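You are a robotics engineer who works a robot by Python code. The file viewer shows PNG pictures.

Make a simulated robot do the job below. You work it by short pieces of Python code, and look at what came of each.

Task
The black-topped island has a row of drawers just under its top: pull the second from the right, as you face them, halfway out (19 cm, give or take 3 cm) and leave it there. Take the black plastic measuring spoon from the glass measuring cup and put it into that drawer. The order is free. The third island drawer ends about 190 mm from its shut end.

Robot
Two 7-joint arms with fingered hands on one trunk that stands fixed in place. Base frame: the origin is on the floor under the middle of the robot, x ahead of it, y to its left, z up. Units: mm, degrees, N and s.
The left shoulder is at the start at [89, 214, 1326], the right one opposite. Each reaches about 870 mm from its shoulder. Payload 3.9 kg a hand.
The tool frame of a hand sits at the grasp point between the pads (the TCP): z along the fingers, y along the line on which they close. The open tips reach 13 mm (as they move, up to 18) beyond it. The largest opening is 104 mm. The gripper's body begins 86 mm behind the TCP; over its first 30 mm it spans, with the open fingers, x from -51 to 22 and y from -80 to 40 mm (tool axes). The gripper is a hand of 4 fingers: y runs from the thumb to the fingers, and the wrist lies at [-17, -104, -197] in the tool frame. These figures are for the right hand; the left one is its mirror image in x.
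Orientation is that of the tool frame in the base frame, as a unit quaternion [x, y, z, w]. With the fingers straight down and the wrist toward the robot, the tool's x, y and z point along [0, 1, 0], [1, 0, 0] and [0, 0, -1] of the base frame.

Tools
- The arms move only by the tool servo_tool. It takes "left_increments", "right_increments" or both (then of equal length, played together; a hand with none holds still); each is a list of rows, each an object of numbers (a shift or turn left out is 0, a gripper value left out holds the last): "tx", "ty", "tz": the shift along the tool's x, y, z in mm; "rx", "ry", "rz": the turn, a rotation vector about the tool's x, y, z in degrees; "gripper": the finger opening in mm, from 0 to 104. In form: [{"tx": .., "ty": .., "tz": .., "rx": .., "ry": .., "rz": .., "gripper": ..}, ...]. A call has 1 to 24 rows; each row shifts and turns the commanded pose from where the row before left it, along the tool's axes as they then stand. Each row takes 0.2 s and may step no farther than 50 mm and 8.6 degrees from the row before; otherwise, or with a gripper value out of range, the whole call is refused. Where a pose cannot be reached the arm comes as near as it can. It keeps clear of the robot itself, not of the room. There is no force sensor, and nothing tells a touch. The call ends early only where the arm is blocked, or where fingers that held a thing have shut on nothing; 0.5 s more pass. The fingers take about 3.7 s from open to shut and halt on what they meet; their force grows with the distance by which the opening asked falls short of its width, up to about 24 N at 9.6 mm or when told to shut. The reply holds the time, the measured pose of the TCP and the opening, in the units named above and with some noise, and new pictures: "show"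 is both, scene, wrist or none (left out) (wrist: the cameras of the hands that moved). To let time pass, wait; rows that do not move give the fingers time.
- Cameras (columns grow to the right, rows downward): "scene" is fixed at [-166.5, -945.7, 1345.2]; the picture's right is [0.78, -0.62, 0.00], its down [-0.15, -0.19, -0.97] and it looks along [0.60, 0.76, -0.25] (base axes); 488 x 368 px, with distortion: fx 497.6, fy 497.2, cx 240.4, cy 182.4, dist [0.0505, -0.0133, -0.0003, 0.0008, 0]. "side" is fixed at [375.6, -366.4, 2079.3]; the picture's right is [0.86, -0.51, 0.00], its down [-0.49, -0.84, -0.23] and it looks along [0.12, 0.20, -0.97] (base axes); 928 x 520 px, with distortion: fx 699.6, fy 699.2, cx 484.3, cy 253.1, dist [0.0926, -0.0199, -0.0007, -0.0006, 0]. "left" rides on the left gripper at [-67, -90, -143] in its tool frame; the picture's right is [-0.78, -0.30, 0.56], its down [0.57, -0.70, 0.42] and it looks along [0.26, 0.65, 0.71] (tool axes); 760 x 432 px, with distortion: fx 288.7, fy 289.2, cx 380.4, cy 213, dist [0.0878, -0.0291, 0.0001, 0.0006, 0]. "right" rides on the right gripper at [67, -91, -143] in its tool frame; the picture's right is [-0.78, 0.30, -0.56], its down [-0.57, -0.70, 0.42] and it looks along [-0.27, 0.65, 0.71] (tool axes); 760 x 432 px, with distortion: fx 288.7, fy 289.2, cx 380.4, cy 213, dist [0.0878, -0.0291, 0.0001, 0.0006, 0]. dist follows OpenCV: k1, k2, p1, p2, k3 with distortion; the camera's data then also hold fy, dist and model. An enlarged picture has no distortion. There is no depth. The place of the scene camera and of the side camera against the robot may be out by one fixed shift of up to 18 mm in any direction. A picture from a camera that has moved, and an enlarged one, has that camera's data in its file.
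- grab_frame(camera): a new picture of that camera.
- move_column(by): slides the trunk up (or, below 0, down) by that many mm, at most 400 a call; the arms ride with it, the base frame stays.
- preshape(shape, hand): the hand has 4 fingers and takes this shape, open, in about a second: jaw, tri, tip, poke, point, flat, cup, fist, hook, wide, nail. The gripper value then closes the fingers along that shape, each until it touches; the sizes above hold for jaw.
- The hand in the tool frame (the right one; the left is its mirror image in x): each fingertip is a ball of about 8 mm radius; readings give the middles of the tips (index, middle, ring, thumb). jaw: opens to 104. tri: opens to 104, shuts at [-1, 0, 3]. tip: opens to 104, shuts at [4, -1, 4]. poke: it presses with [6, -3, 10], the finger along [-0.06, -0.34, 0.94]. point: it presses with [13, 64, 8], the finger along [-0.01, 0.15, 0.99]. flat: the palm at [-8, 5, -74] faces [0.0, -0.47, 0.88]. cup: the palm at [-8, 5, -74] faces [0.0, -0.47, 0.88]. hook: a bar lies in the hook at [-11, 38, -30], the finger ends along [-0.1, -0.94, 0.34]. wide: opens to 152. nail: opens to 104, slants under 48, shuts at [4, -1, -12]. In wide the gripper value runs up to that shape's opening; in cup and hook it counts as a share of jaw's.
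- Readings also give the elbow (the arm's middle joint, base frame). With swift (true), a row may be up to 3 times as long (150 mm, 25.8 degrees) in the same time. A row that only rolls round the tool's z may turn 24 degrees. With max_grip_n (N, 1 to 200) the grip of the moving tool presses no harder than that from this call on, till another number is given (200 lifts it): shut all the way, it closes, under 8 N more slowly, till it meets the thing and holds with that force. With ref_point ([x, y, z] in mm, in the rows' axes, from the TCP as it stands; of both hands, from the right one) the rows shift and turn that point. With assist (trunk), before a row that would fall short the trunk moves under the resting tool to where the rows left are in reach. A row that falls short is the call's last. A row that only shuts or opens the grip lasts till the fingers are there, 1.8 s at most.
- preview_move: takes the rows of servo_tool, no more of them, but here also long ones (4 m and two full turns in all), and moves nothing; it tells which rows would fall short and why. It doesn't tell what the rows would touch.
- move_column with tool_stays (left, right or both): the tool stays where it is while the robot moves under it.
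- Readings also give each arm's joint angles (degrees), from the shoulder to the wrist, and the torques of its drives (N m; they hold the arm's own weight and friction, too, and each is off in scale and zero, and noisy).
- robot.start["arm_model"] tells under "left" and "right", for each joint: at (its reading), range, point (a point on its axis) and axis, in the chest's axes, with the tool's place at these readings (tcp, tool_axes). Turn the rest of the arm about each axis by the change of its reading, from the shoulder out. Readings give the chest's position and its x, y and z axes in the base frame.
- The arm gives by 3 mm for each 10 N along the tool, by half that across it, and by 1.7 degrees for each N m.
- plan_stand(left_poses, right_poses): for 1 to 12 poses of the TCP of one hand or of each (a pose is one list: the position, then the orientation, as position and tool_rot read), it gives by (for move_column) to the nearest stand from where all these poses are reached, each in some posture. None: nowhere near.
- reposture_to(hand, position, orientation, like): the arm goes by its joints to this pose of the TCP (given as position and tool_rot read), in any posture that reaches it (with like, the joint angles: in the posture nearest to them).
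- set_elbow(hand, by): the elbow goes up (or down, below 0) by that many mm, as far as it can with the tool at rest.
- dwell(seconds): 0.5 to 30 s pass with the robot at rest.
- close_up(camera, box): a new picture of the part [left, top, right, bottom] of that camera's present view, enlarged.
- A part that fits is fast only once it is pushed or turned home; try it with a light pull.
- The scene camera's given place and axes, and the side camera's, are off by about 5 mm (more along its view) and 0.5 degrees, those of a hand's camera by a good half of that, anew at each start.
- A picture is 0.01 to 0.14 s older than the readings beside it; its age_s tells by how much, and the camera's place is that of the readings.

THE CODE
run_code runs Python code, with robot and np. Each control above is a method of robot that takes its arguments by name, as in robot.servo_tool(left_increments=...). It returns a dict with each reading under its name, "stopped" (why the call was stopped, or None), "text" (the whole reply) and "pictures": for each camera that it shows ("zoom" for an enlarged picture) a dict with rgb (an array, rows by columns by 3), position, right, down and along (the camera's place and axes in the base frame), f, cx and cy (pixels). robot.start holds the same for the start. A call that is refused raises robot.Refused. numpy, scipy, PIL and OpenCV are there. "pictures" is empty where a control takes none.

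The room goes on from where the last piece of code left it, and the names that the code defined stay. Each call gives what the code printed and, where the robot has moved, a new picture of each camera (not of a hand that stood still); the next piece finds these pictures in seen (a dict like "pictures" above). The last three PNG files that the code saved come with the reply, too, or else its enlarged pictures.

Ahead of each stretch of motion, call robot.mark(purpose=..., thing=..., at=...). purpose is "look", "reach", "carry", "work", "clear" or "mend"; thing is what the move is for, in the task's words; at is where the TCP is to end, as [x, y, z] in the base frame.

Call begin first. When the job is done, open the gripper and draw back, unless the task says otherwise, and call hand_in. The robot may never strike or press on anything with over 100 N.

Request:
begin()

```text
The code runs in /workdir/runs/start0.
t: 0.0
left_position: [543.9, -38.1, 1312.3]
left_tool_rot: [0.707, 0.707, 0.0, 0.0]
left_width: 103.9
left_shape: jaw
left_fingertips: [[-12.2, 58.5, 2.8], [11.1, 60.2, 4.1], [34.5, 59.8, -0.1], [-0.4, -60.0, 1.0]]
left_joint angles: [114.6, 48.2, -77.7, 87.3, -94.0, 83.4, -115.0]
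left_joint torques: [17.27, 6.97, 9.67, -4.25, 0.3, -0.4, -0.09]
left_elbow: [324.1, 300.6, 1472.6]
right_position: [391.4, -462.0, 1238.6]
right_tool_rot: [0.707, 0.707, 0.0, 0.0]
right_width: 103.5
right_shape: jaw
right_fingertips: [[12.2, 58.5, 2.6], [-11.6, 59.3, 4.0], [-35.0, 58.6, 0.6], [-0.3, -60.7, 0.9]]
right_joint angles: [-12.6, 61.6, 51.2, 132.2, 77.9, -100.3, 16.6]
right_joint torques: [3.46, 8.95, 6.97, 0.83, -0.89, 0.58, -0.04]
right_elbow: [44.9, -489.1, 1180.0]
trunk travel left (down, up): [-751.0, 189.0]
chest position: [1.1, -0.7, 1298.1]
chest axes: [[1.0, -0.0002, -0.0002], [0.0002, 1.0, 0.0001], [0.0002, -0.0001, 1.0]]
at 0 s; pictures: scene, right, left, side
```

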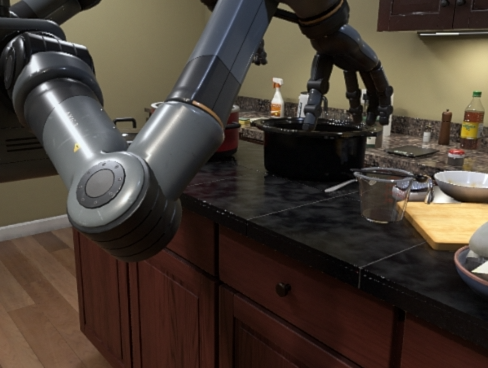

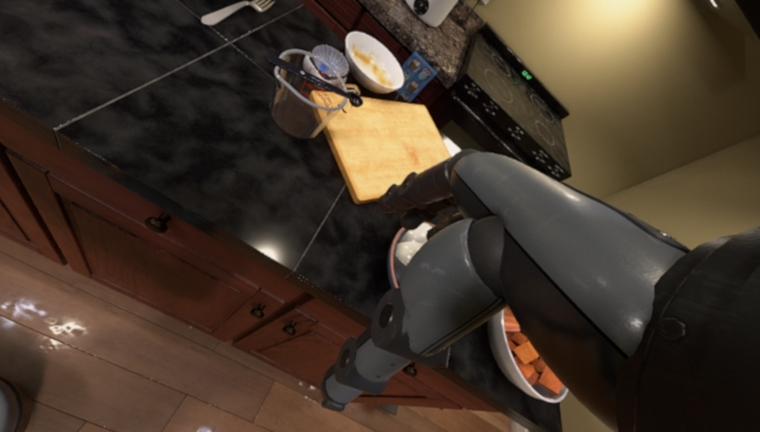

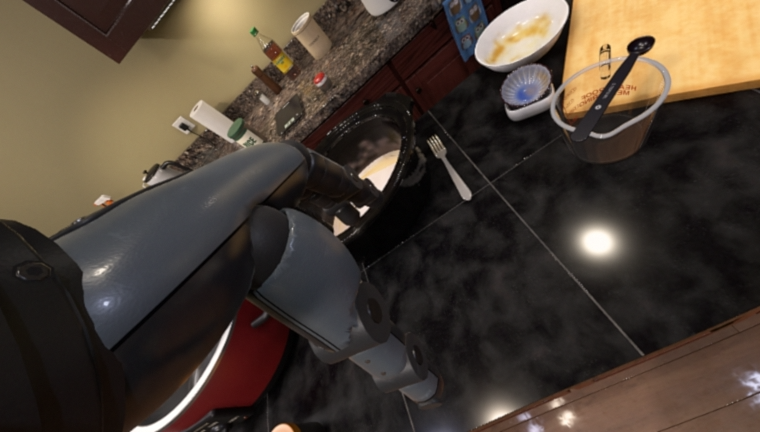

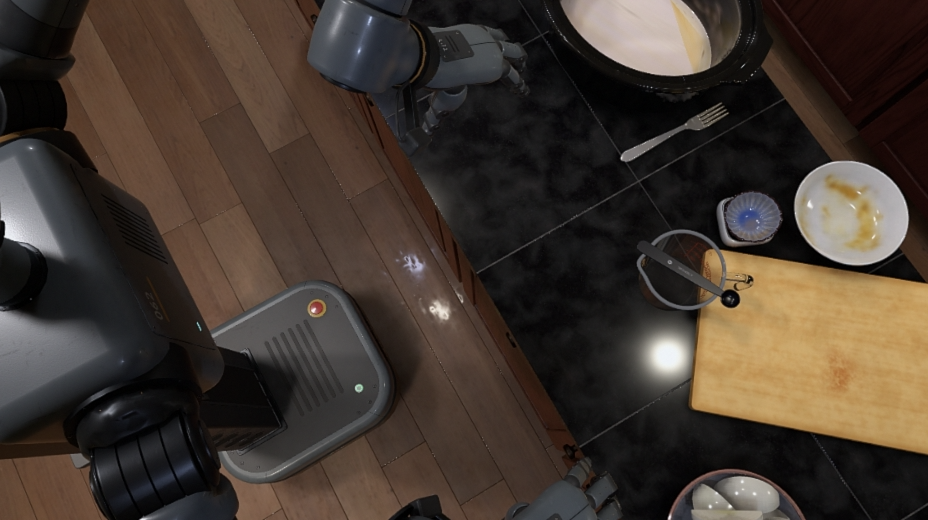

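```python
import numpy as np, cv2
from PIL import Image
from scipy.spatial.transform import Rotation as R
S=robot.start
print(S.keys())
for k,p in S['pictures'].items():
    print(k,{a:(b if a!='rgb' else b.shape) for a,b in p.items()})
    Image.fromarray(p['rgb']).save(f'start_{k}.png')
print(S['arm_model'])
def up(p,name,s=2,box=None):
    im=Image.fromarray(p['rgb'])
    if box: im=im.crop(box)
    im.resize((int(im.width*s),int(im.height*s)),Image.LANCZOS).save(name)
up(S['pictures']['scene'],'a.png',3)
up(S['pictures']['right'],'b.png',2)
up(S['pictures']['side'],'c.png',2)
```

```text
dict_keys(['stopped', 'text', 't', 'left_position', 'left_tool_rot', 'left_width', 'left_shape', 'left_fingertips', 'left_joint angles', 'left_joint torques', 'left_elbow', 'right_position', 'right_tool_rot', 'right_width', 'right_shape', 'right_fingertips', 'right_joint angles', 'right_joint torques', 'right_elbow', 'trunk travel left (down, up)', 'chest position', 'chest axes', 'pictures', 'arm_model'])
scene {'position': array([-166.5, -945.7, 1345.2]), 'right': array([ 0.782 , -0.6233,  0.    ]), 'down': array([-0.1542, -0.1935, -0.9689]), 'along': array([ 0.6039,  0.7577, -0.2474]), 'f': 497.6, 'cx': 240.4, 'cy': 182.4, 'fy': 497.2, 'dist': array([ 0.0505, -0.0133, -0.0003,  0.0008,  0.    ]), 'model': 'radial', 'age_s': 0.095, 'rgb': (368, 488, 3)}
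right {'position': array([ 300.7, -395.2, 1380. ]), 'right': array([ 0.297 , -0.7758,  0.5568]), 'down': array([-0.7016, -0.5729, -0.4237]), 'along': array([ 0.6477, -0.2648, -0.7144]), 'f': 288.7, 'cx': 380.4, 'cy': 213.0, 'fy': 289.2, 'dist': array([ 0.0878, -0.0291,  0.0001,  0.0006,  0.    ]), 'model': 'radial', 'age_s': 0.031, 'rgb': (432, 760, 3)}
left {'position': array([ 454.5, -104.9, 1456. ]), 'right': array([-0.2964, -0.7763, -0.5562]), 'down': array([-0.7016,  0.5721, -0.4247]), 'along': array([ 0.648 ,  0.2643, -0.7144]), 'f': 288.7, 'cx': 380.4, 'cy': 213.0, 'fy': 289.2, 'dist': array([ 0.0878, -0.0291,  0.0001,  0.0006,  0.    ]), 'model': 'radial', 'age_s': 0.04, 'rgb': (432, 760, 3)}
side {'position': array([ 375.6, -366.4, 2079.3]), 'right': array([ 0.8617, -0.5075,  0.    ]), 'down': array([-0.4937, -0.8382, -0.2318]), 'along': array([ 0.1177,  0.1998, -0.9728]), 'f': 699.6, 'cx': 484.3, 'cy': 253.1, 'fy': 699.2, 'dist': array([ 0.0926, -0.0199, -0.0007, -0.0006,  0.    ]), 'model': 'radial', 'age_s': 0.044, 'rgb': (520, 928, 3)}
{'left': {'at': [114.63, 48.19, -77.66, 87.31, -94.01, 83.41, -114.95], 'range': [[-66.0, 170.0], [-23.0, 147.0], [-147.0, 147.0], [2.0, 144.0], [-164.0, 164.0], [-115.0, 115.0], [-172.0, 172.0]], 'point': [[69.8, 153.7, 0.1], [88.5, 214.6, 27.9], [156.1, 248.2, 70.7], [324.7, 299.1, 174.7], [391.5, 213.7, 206.8], [440.7, -21.0, 210.7], [473.8, -21.0, 166.8]], 'axis': [[0.0, -0.9554, -0.2954], [-0.4168, -0.2685, 0.8684], [-0.7791, -0.3866, -0.4935], [0.5072, 0.0738, -0.8586], [-0.4045, 0.9001, -0.1616], [0.7236, 0.4231, 0.5453], [-0.602, 0.0003, 0.7985]], 'slides': [False, False, False, False, False, False, False], 'tcp': [545.2, -37.9, 14.2], 'tool_axes': [[-0.0009, 1.0, -0.0011], [1.0, 0.0009, 0.0002], [0.0002, -0.0011, -1.0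]]}, 'right': {'at': [-12.56, 61.58, 51.17, 132.22, 77.86, -100.31, 16.57], 'range': [[-66.0, 170.0], [-23.0, 147.0], [-147.0, 147.0], [2.0, 144.0], [-164.0, 164.0], [-115.0, 115.0], [-172.0, 172.0]], 'point': [[69.8, -153.4, 0.1], [65.3, -222.7, 0.6], [51.9, -298.6, -39.3], [42.2, -488.0, -116.1], [123.8, -485.0, -37.9], [287.3, -479.0, 137.4], [320.4, -479.0, 93.5]], 'axis': [[0.0, -0.9553, 0.2957], [-0.9761, 0.0643, 0.2076], [-0.1553, -0.8745, -0.4594], [-0.6651, -0.2513, 0.7032], [0.6453, 0.2805, 0.7106], [0.2275, -0.9585, 0.1718], [0.602, -0.0002, -0.7985]], 'slides': [False, False, False, False, False, False, False], 'tcp': [391.8, -462.2, -59.1], 'tool_axes': [[0.0002, 1.0, -0.0001], [1.0, -0.0002, 0.0002], [0.0002, -0.0001, -1.0]]}}
at 0 s; pictures: a.png, b.png, c.png
```

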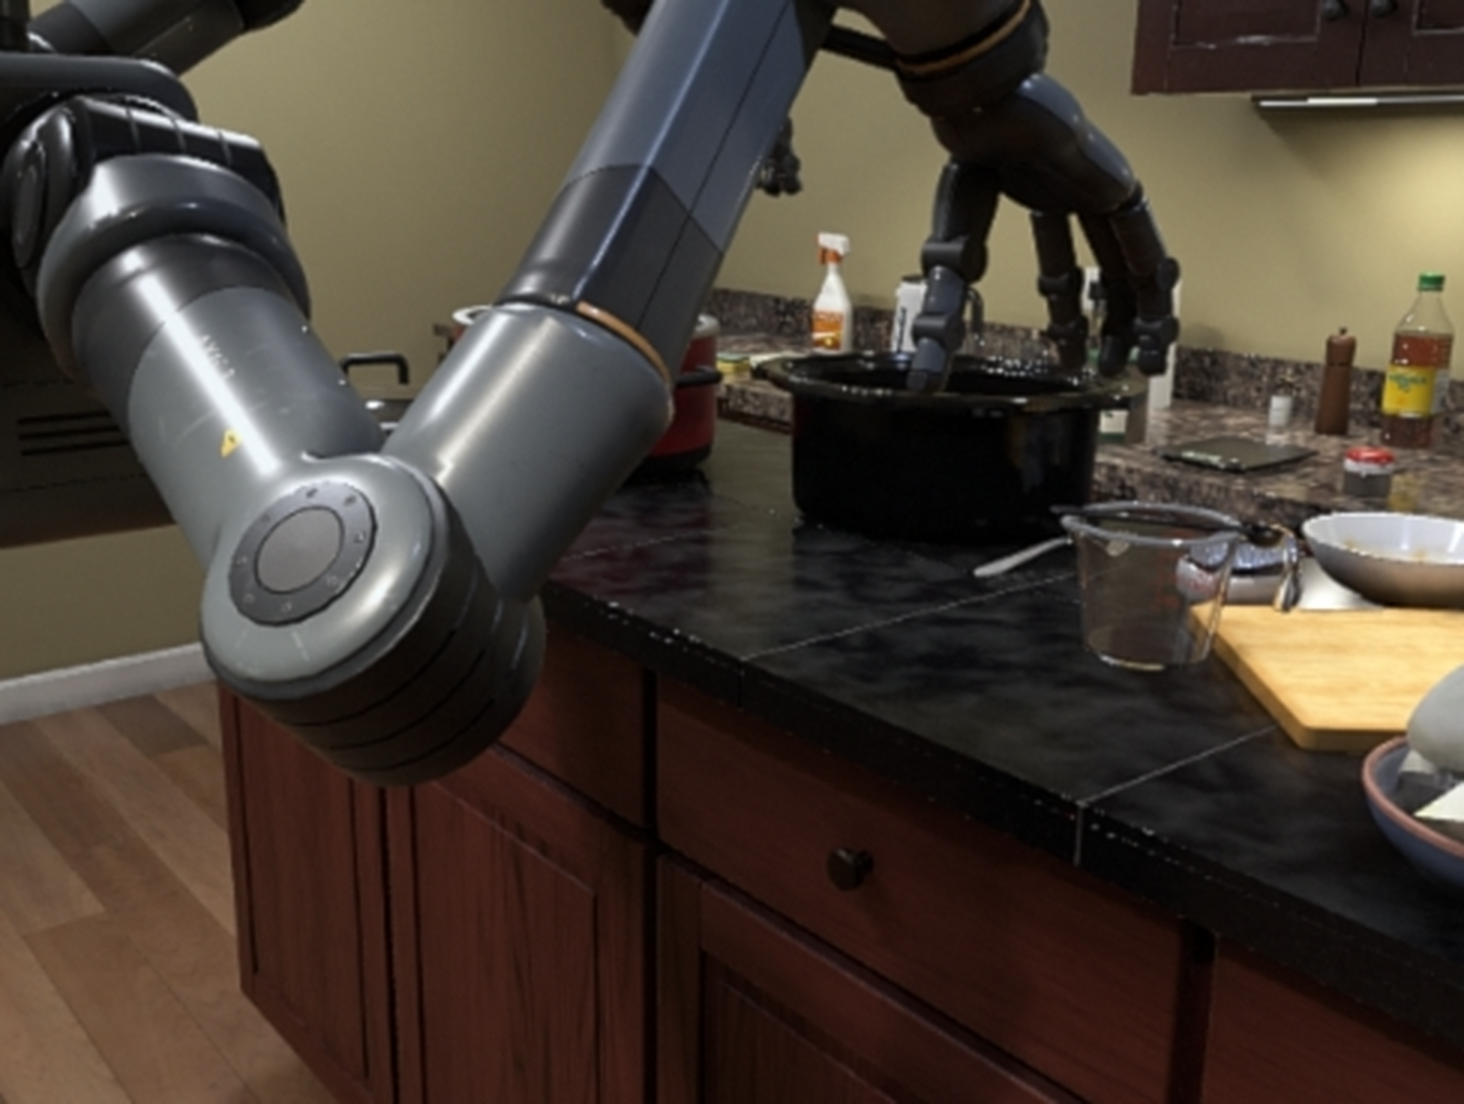

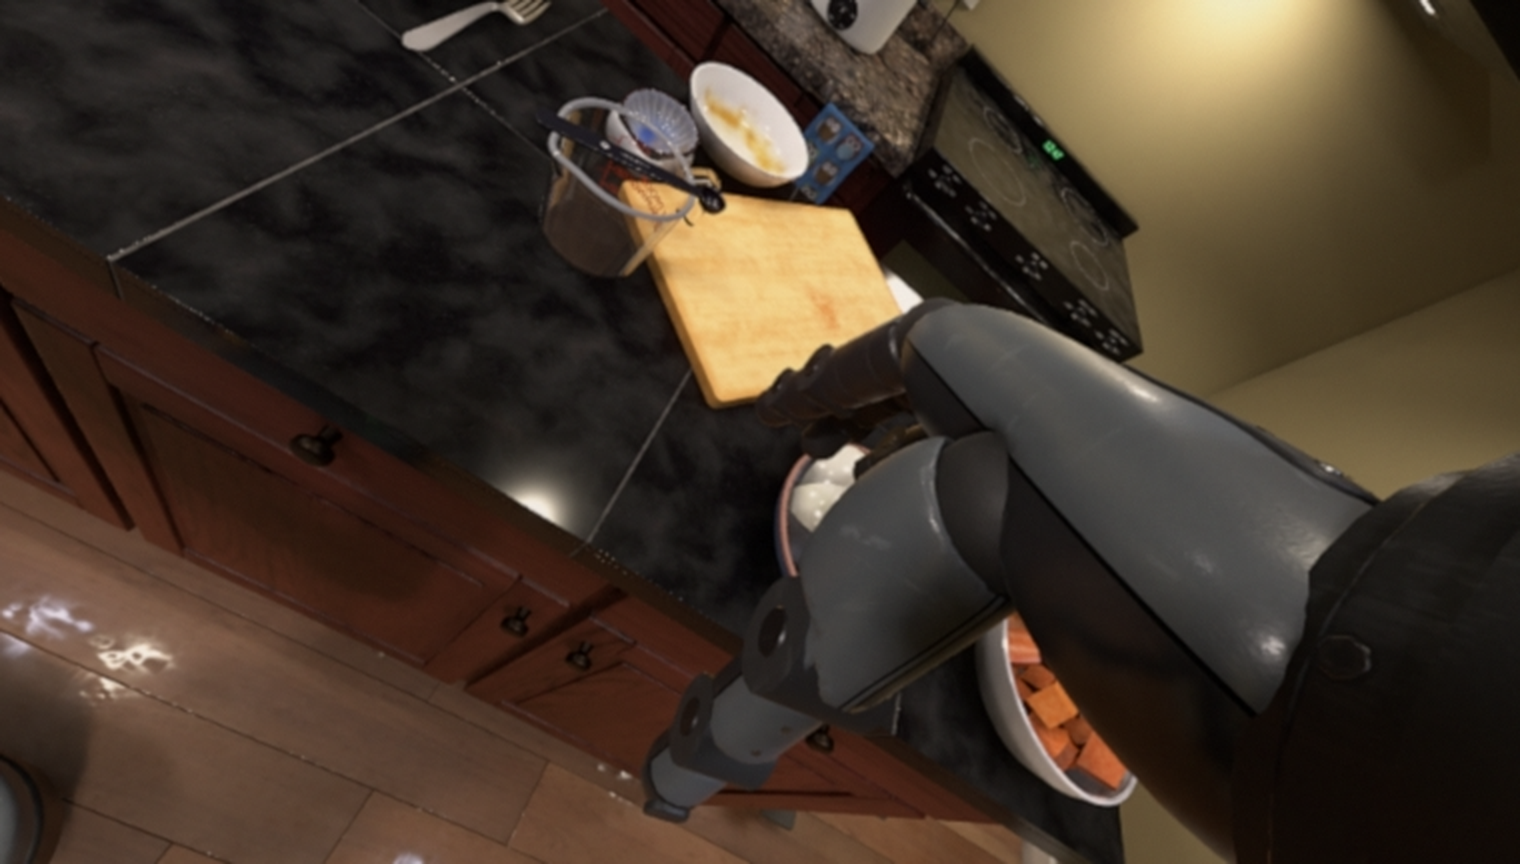

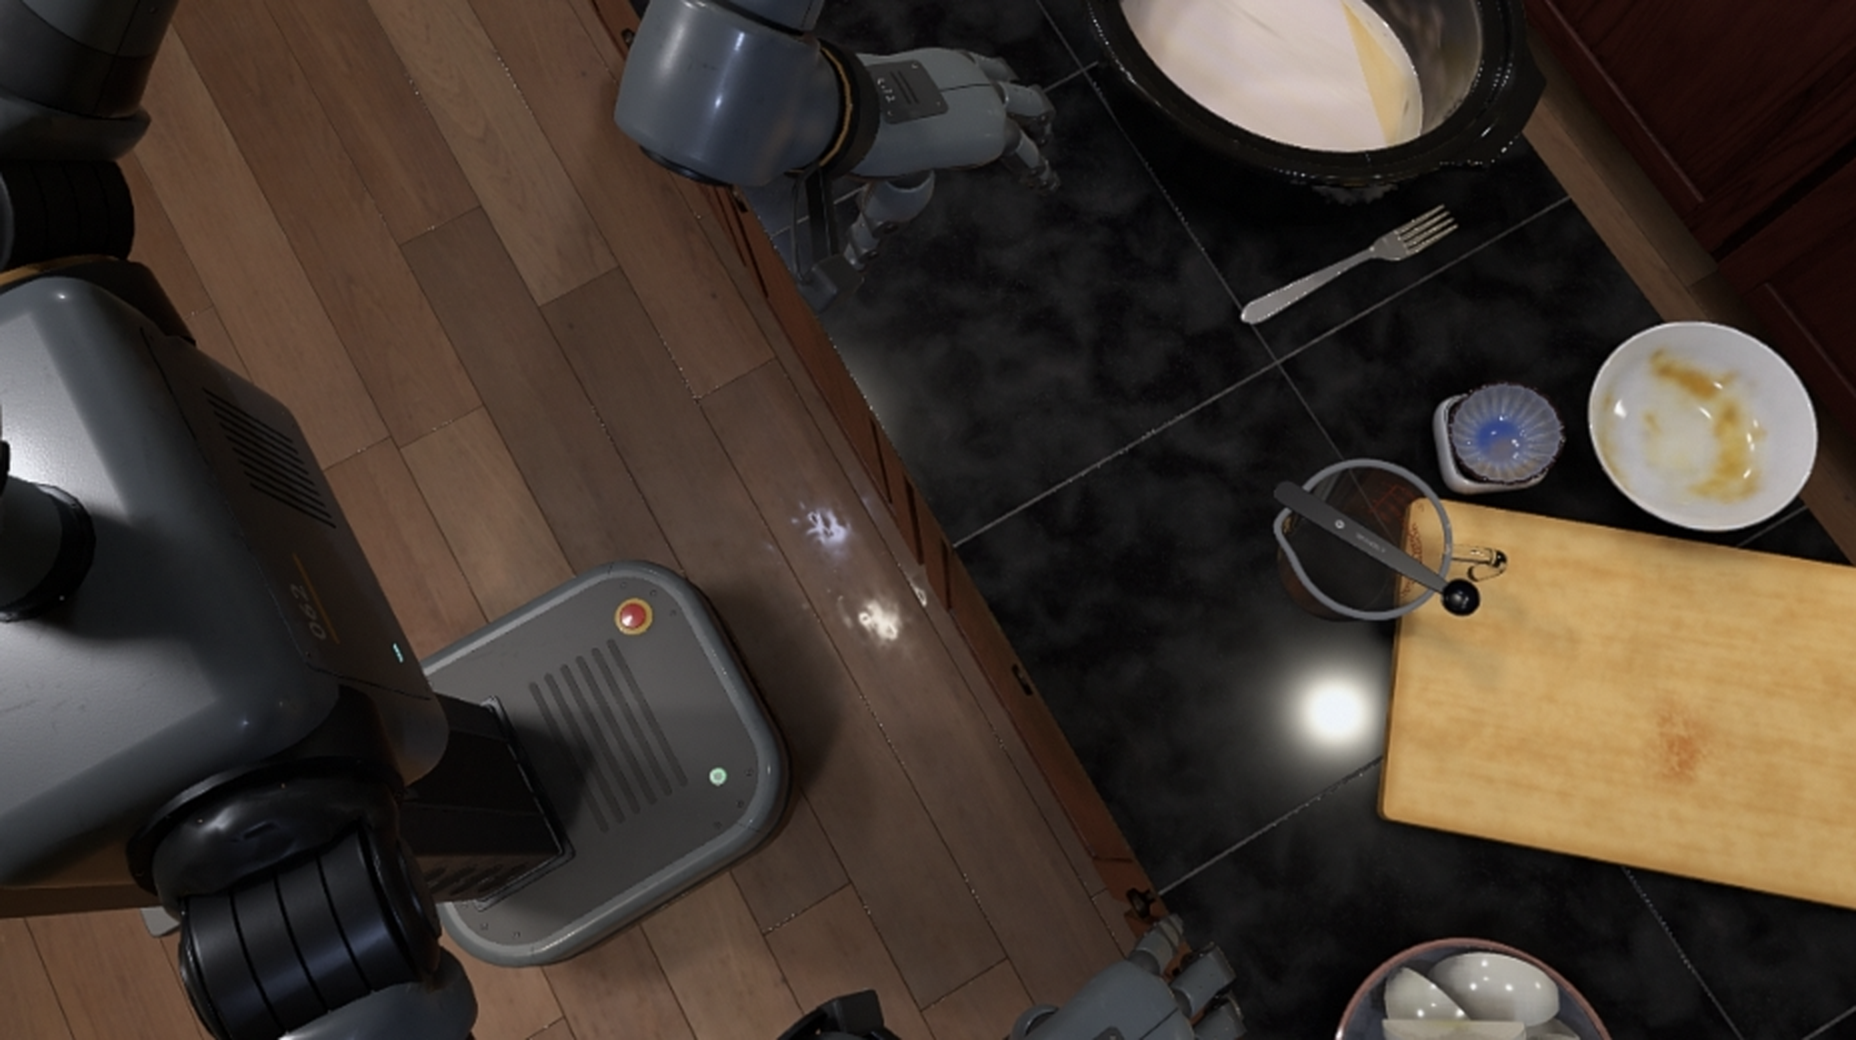

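```python
def ray(p,u,v):
    f=p['f'];fy=p.get('fy',f)
    K=np.array([[f,0,p['cx']],[0,fy,p['cy']],[0,0,1.]])
    d=np.array(p.get('dist',np.zeros(5)),float)
    xy=cv2.undistortPointsIter(np.array([[[u,v]]],float),K,d,None,None,(3,100,1e-9))[0,0]
    r=xy[0]*np.array(p['right'])+xy[1]*np.array(p['down'])+np.array(p['along'])
    return np.array(p['position'],float),r/np.linalg.norm(r)
def proj(p,X):
    X=np.atleast_2d(np.array(X,float))-p['position']
    c=np.stack([X@p['right'],X@p['down'],X@p['along']],1)
    f=p['f'];fy=p.get('fy',f)
    K=np.array([[f,0,p['cx']],[0,fy,p['cy']],[0,0,1.]])
    d=np.array(p.get('dist',np.zeros(5)),float)
    return cv2.projectPoints(c,np.zeros(3),np.zeros(3),K,d)[0][:,0]
def tri(*obs):
    A=np.zeros((3,3));b=np.zeros(3);rs=[ray(*o) for o in obs]
    for o,r in rs:
        M=np.eye(3)-np.outer(r,r);A+=M;b+=M@o
    X=np.linalg.solve(A,b)
    return X.round(1),[round(float(np.linalg.norm(np.cross(X-o,r))),1) for o,r in rs]
def onpl(p,u,v,val,ax=2):
    o,r=ray(p,u,v);return (o+r*(val-o[ax])/r[ax]).round(1)
P=S['pictures'];sc,sd,rc,lc=P['scene'],P['side'],P['right'],P['left']
print('knob',tri((sc,281.6,289.3),(rc,156,224)), tri((sc,281.6,289.3),(rc,156,224),(sd,509,340)))
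print('grout edge1',tri((sc,247,219),(rc,55,129),(sd,477,272),(lc,644,355)))
print('grout edge2',tri((sc,360.5,267.5),(rc,293,270),(sd,579,446)))
print('grout cross',tri((rc,230,42),(sd,639,181),(lc,491,183)))
print('bowl of spoon',tri((rc,356,100),(sd,730,298),(lc,641,45)))
print('end of spoon',tri((rc,269,59),(sd,638,244),(lc,575,139)))
z1=robot.close_up(camera='side',box=[620,210,780,330])['pictures']['zoom']
z2=robot.close_up(camera='left',box=[530,20,690,170])['pictures']['zoom']
z3=robot.close_up(camera='right',box=[250,30,390,150])['pictures']['zoom']
print({a:(b if a!='rgb' else b.shape) for a,b in z1.items()})
```

```text
knob (array([ 476.2, -269.2,  883. ]), [2.8, 2.8]) (array([ 477.1, -270.8,  883.3]), [1.1, 4.5, 3.4])
grout edge1 (array([ 477. , -159.1,  997.8]), [6.5, 8.2, 6.9, 8.2])
grout edge2 (array([ 475.3, -461.3,  995.9]), [3.2, 10.2, 8.0])
grout cross (array([ 792. , -155.3,  968.5]), [5.8, 7.7, 2.1])
bowl of spoon (array([ 769.5, -391. , 1068.8]), [7.1, 6.0, 1.5])
end of spoon (array([ 701.8, -257.2, 1068.5]), [5.4, 5.4, 3.0])
{'position': array([ 375.6, -366.4, 2079.3]), 'right': array([ 0.8617, -0.5075,  0.    ]), 'down': array([-0.4937, -0.8382, -0.2318]), 'along': array([ 0.1177,  0.1998, -0.9728]), 'f': 3033.0, 'cx': -460.7, 'cy': 185.9, 'age_s': 0.044, 'rgb': (518, 928, 3)}
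at 0 s; pictures: 002_zoom.png, 003_zoom.png, 004_zoom.png
```

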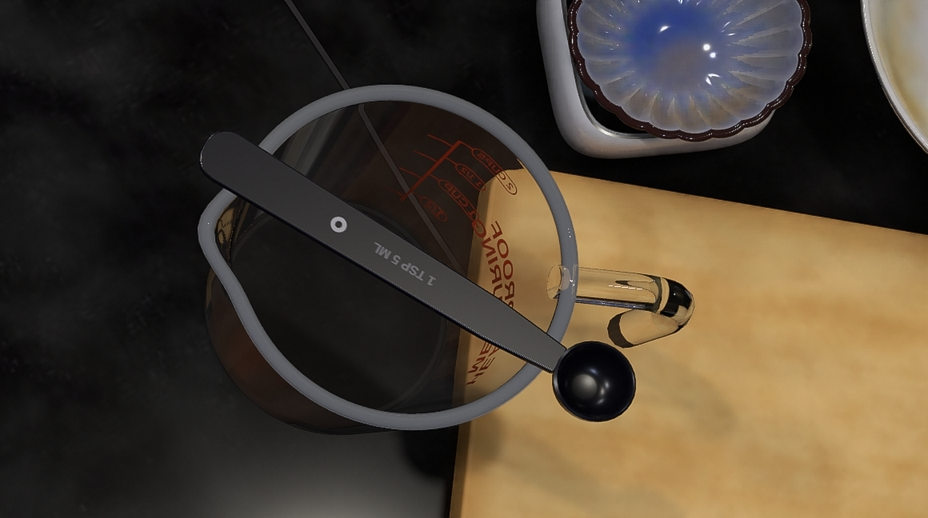

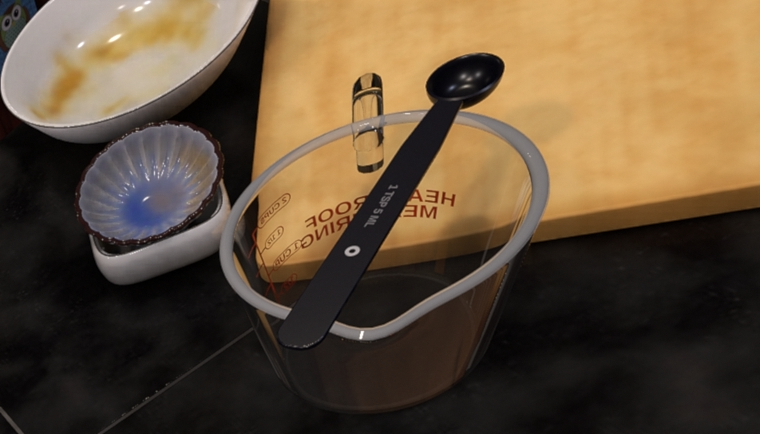

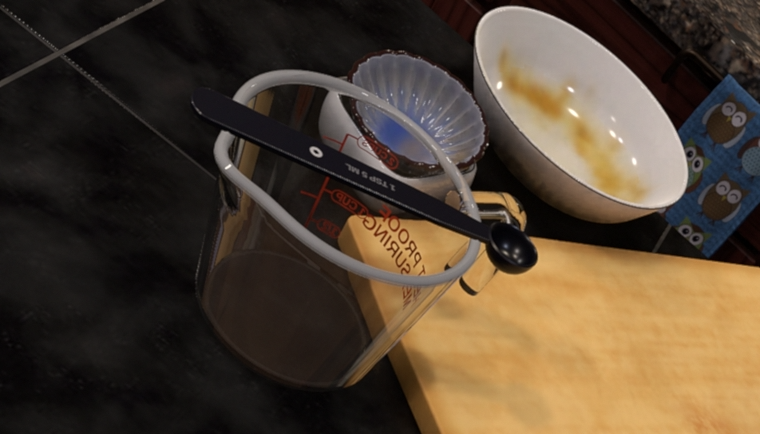

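```python
def gam(p,name,g=0.6,s=1):
    a=(255*(p['rgb']/255.)**g).astype(np.uint8)
    im=Image.fromarray(a)
    if s!=1: im=im.resize((int(im.width*s),int(im.height*s)),Image.LANCZOS)
    im.save(name)
z4=robot.close_up(camera='right',box=[300,290,600,432])['pictures']['zoom']
z5=robot.close_up(camera='right',box=[95,185,221,257])['pictures']['zoom']
z6=robot.close_up(camera='scene',box=[243,259,323,319])['pictures']['zoom']
gam(z4,'a.png',s=1.5);gam(z5,'b.png');gam(z6,'c.png',s=2)
print(tri((z2,352,252),(z3,316,152)),tri((z2,352,252),(z3,316,152),(z1,338.5,225)))
print(onpl(rc,410,370,477,0),onpl(rc,560,430,477,0),onpl(rc,447,367,477,0))
```

```text
(array([ 719.6, -298. , 1075.6]), [2.0, 2.0]) (array([ 724.2, -302.4, 1071.2]), [0.8, 6.5, 7.0])
[ 477.  -768.5  869.7] [  477.  -1010.6  1005.4] [ 477.  -766.1  972.6]
at 0 s; pictures: a.png, b.png, c.png
```

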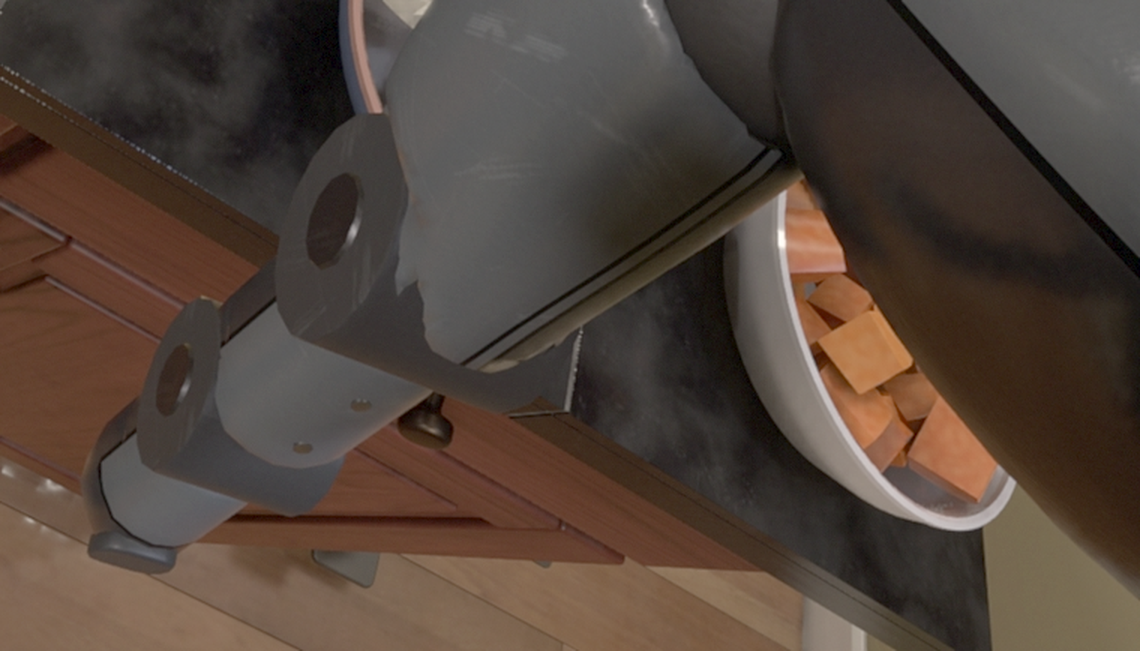

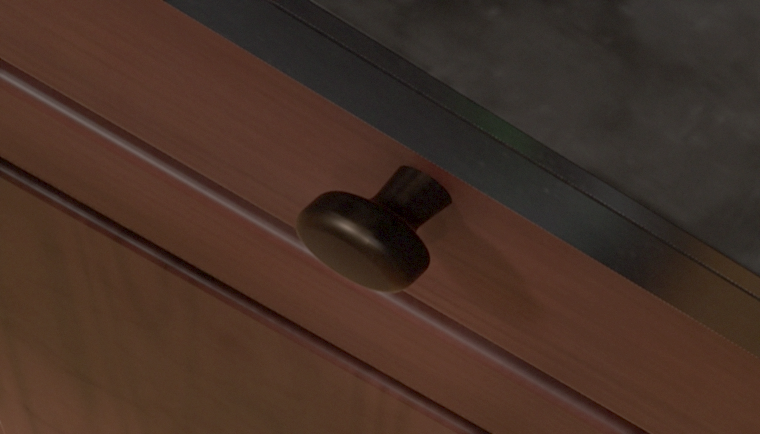

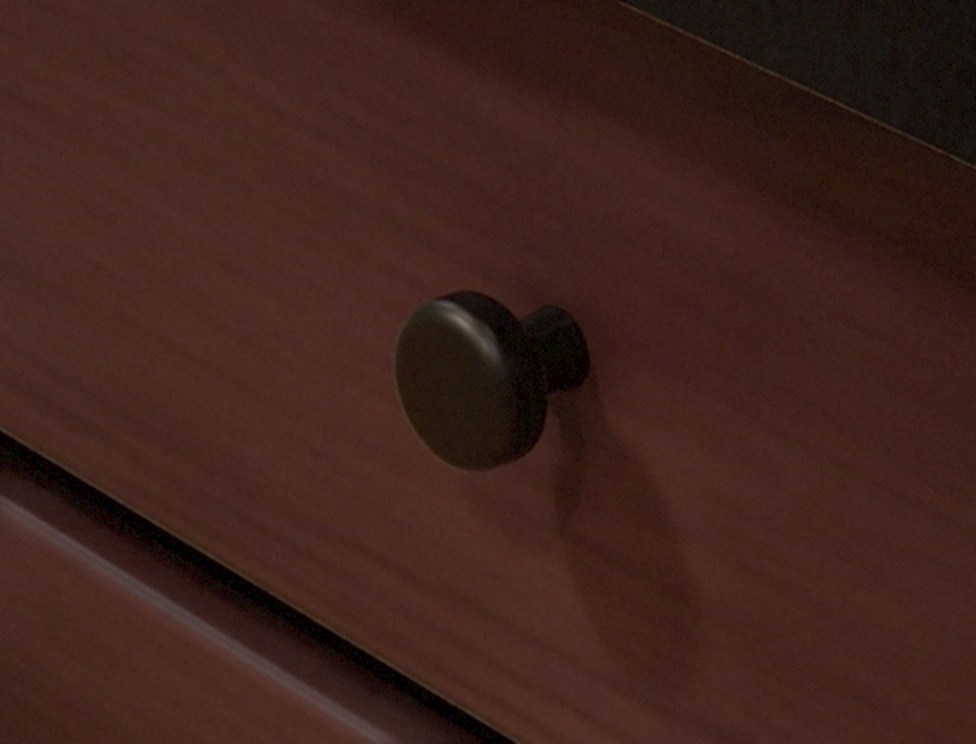

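```python
cur=dict(P)
def zoom_at(cam,X=None,uv=None,k=6,p=None):
    p=p or cur[cam]
    H,W=p['rgb'].shape[:2]
    u,v=uv if uv is not None else proj(p,X)[0]
    w,h=W/k,H/k
    l=min(max(u-w/2,0),W-w);t=min(max(v-h/2,0),H-h)
    return robot.close_up(camera=cam,box=[int(l),int(t),int(l+w),int(t+h)])['pictures']['zoom']
def tile(items,name,half=100,s=2,g=0.6,cols=4):
    ims=[];offs=[]
    for z,uv,lab in items:
        a=(255*(z['rgb']/255.)**g).astype(np.uint8)
        a=cv2.copyMakeBorder(a,half*3,half*3,half*3,half*3,cv2.BORDER_CONSTANT)
        u,v=int(round(uv[0])),int(round(uv[1]))
        c=a[v+2*half:v+4*half,u+2*half:u+4*half]
        c=cv2.resize(c,None,fx=s,fy=s,interpolation=cv2.INTER_CUBIC)
        cv2.putText(c,lab,(4,16),0,0.5,(255,255,0),1)
        cv2.rectangle(c,(0,0),(c.shape[1]-1,c.shape[0]-1),(0,255,0),1)
        ims.append(c);offs.append((u-half,v-half))
    while len(ims)%cols: ims.append(np.zeros_like(ims[0]))
    Image.fromarray(np.vstack([np.hstack(ims[i:i+cols]) for i in range(0,len(ims),cols)])).save(name)
    T=2*half*s
    def back(x,y):
        i=int(y//T)*cols+int(x//T)
        return (items[i][0],offs[i][0]+((x%T)+.5)/s-.5,offs[i][1]+((y%T)+.5)/s-.5)
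    return back
F={'e1':dict(scene=(247,219),right=(55,129),side=(477,272),left=(644,355)),
   'cross':dict(scene=tuple(proj(sc,[792,-155,968])[0]),right=(230,42),side=(639,181),left=(491,183)),
   'e2':dict(scene=(360.5,267.5),right=(293,270),side=(579,446),left=(413,428)),
  }
items=[]
for n,d in F.items():
    for cam,uv in d.items():
        z=zoom_at(cam,uv=uv);z['cam']=cam
        o,r=ray(P[cam],*uv)
        items.append((z,proj(z,o+500*r)[0],n+' '+cam))
bk=tile(items,'a.png')
```

```text
at 0 s; pictures: a.png
```

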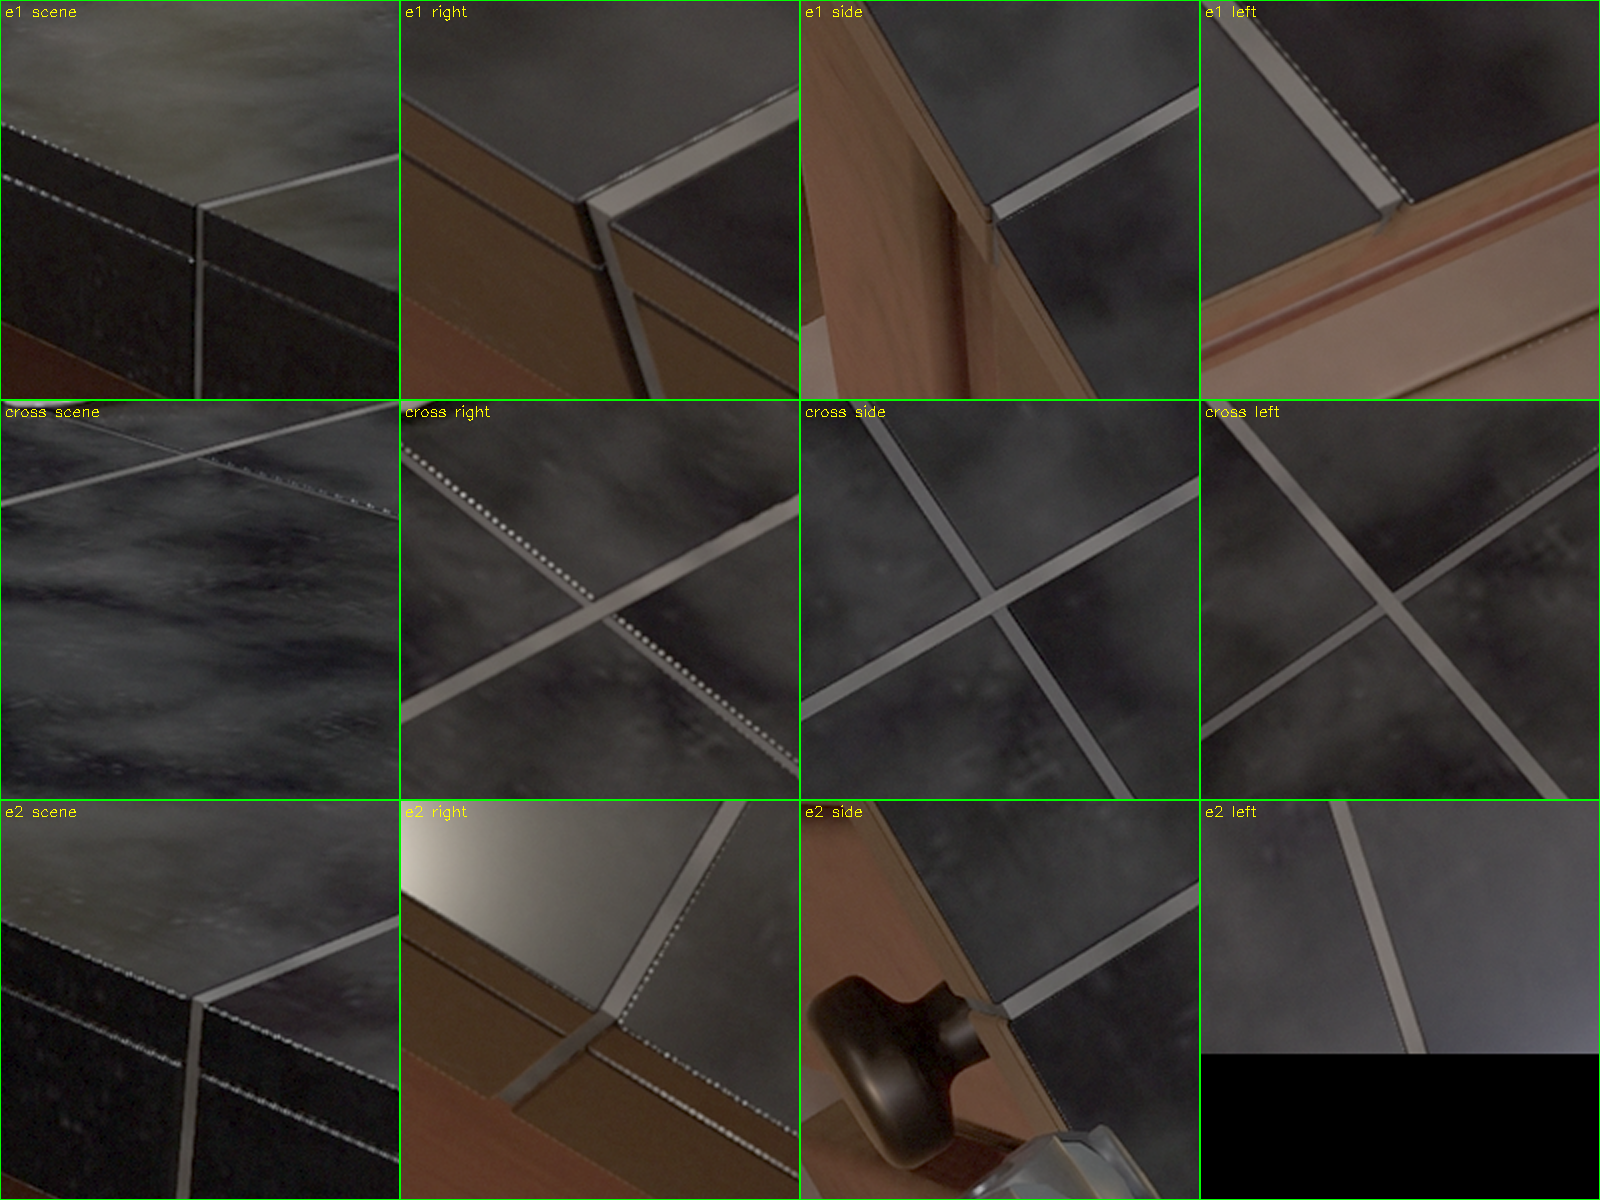

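```python
z1['cam']='side';z2['cam']='left';z3['cam']='right';z5['cam']='right';z6['cam']='scene'
OBS={'e1':[bk(200,207),bk(598,211),bk(995,212),bk(1391,208)],
     'cross':[bk(190,455),bk(600,610),bk(994,600),bk(1388,600)],
     'e2':[bk(197,1001),bk(609,1014),bk(1004,1011)],
     'ring':[(z2,352,252),(z3,316,152),(z1,338.5,225)]}
for n,o in OBS.items(): print(n,tri(*o), tri(*[a for a in o if a[0]['cam'] in('left','right')]) if n!='e2' else '', tri(*[a for a in o if a[0]['cam'] in('scene','side')]) if n!='ring' else '')
def tool2base(st,h,pt):
    return np.array(st[h+'_position'])+R.from_quat(st[h+'_tool_rot']).apply(pt)
za=robot.close_up(camera='scene',box=[295,55,405,138])['pictures']['zoom'];za['cam']='scene'
def overlay(z,pts,name,s=1,g=0.6,rad=None,lines=None):
    a=(255*(z['rgb']/255.)**g).astype(np.uint8)
    a=cv2.resize(a,None,fx=s,fy=s,interpolation=cv2.INTER_CUBIC)
    for X in pts:
        u,v=(proj(z,X)[0]+.5)*s-.5
        r=3 if rad is None else rad*z['f']*s/((np.array(X)-z['position'])@z['along'])
        if abs(u)<1e4 and abs(v)<1e4 and r>0: cv2.circle(a,(int(round(u)),int(round(v))),int(r),(0,255,0),1)
    for A,B in (lines or []):
        pp=((proj(z,np.linspace(A,B,20))+.5)*s-.5).round().astype(np.int32)
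        cv2.polylines(a,[pp],False,(255,255,0),1)
    Image.fromarray(a).save(name)
overlay(za,[tool2base(S,'right',t) for t in S['right_fingertips']],'a.png',s=2,rad=8)
zb=robot.close_up(camera='side',box=[380,10,580,170])['pictures']['zoom'];zb['cam']='side'
overlay(zb,[tool2base(S,'left',t) for t in S['left_fingertips']]+[lc['position']],'b.png',s=1.5,rad=8)
zc=robot.close_up(camera='scene',box=[320,150,440,230])['pictures']['zoom'];zc['cam']='scene'
gam(zc,'c.png',s=3)
```

```text
e1 (array([ 476.5, -159. ,  996.6]), [6.8, 8.0, 7.3, 9.1]) (array([ 477.8, -152.1,  975.3]), [0.4, 0.4]) (array([ 476.9, -165.4, 1005. ]), [2.7, 2.7])
cross (array([ 779.2, -158.4,  992.1]), [10.8, 11.3, 9.9, 8.9]) (array([ 790.1, -151.2,  969.6]), [1.3, 1.3]) (array([ 777.6, -166.4, 1005.4]), [3.5, 3.5])
e2 (array([ 474.3, -462.2,  996.5]), [2.8, 9.8, 8.3])  (array([ 475.5, -466.8, 1000.6]), [3.3, 3.3])
ring (array([ 724.2, -302.4, 1071.2]), [0.8, 6.5, 7.0]) (array([ 719.6, -298. , 1075.6]), [2.0, 2.0])
at 0 s; pictures: a.png, b.png, c.png
```

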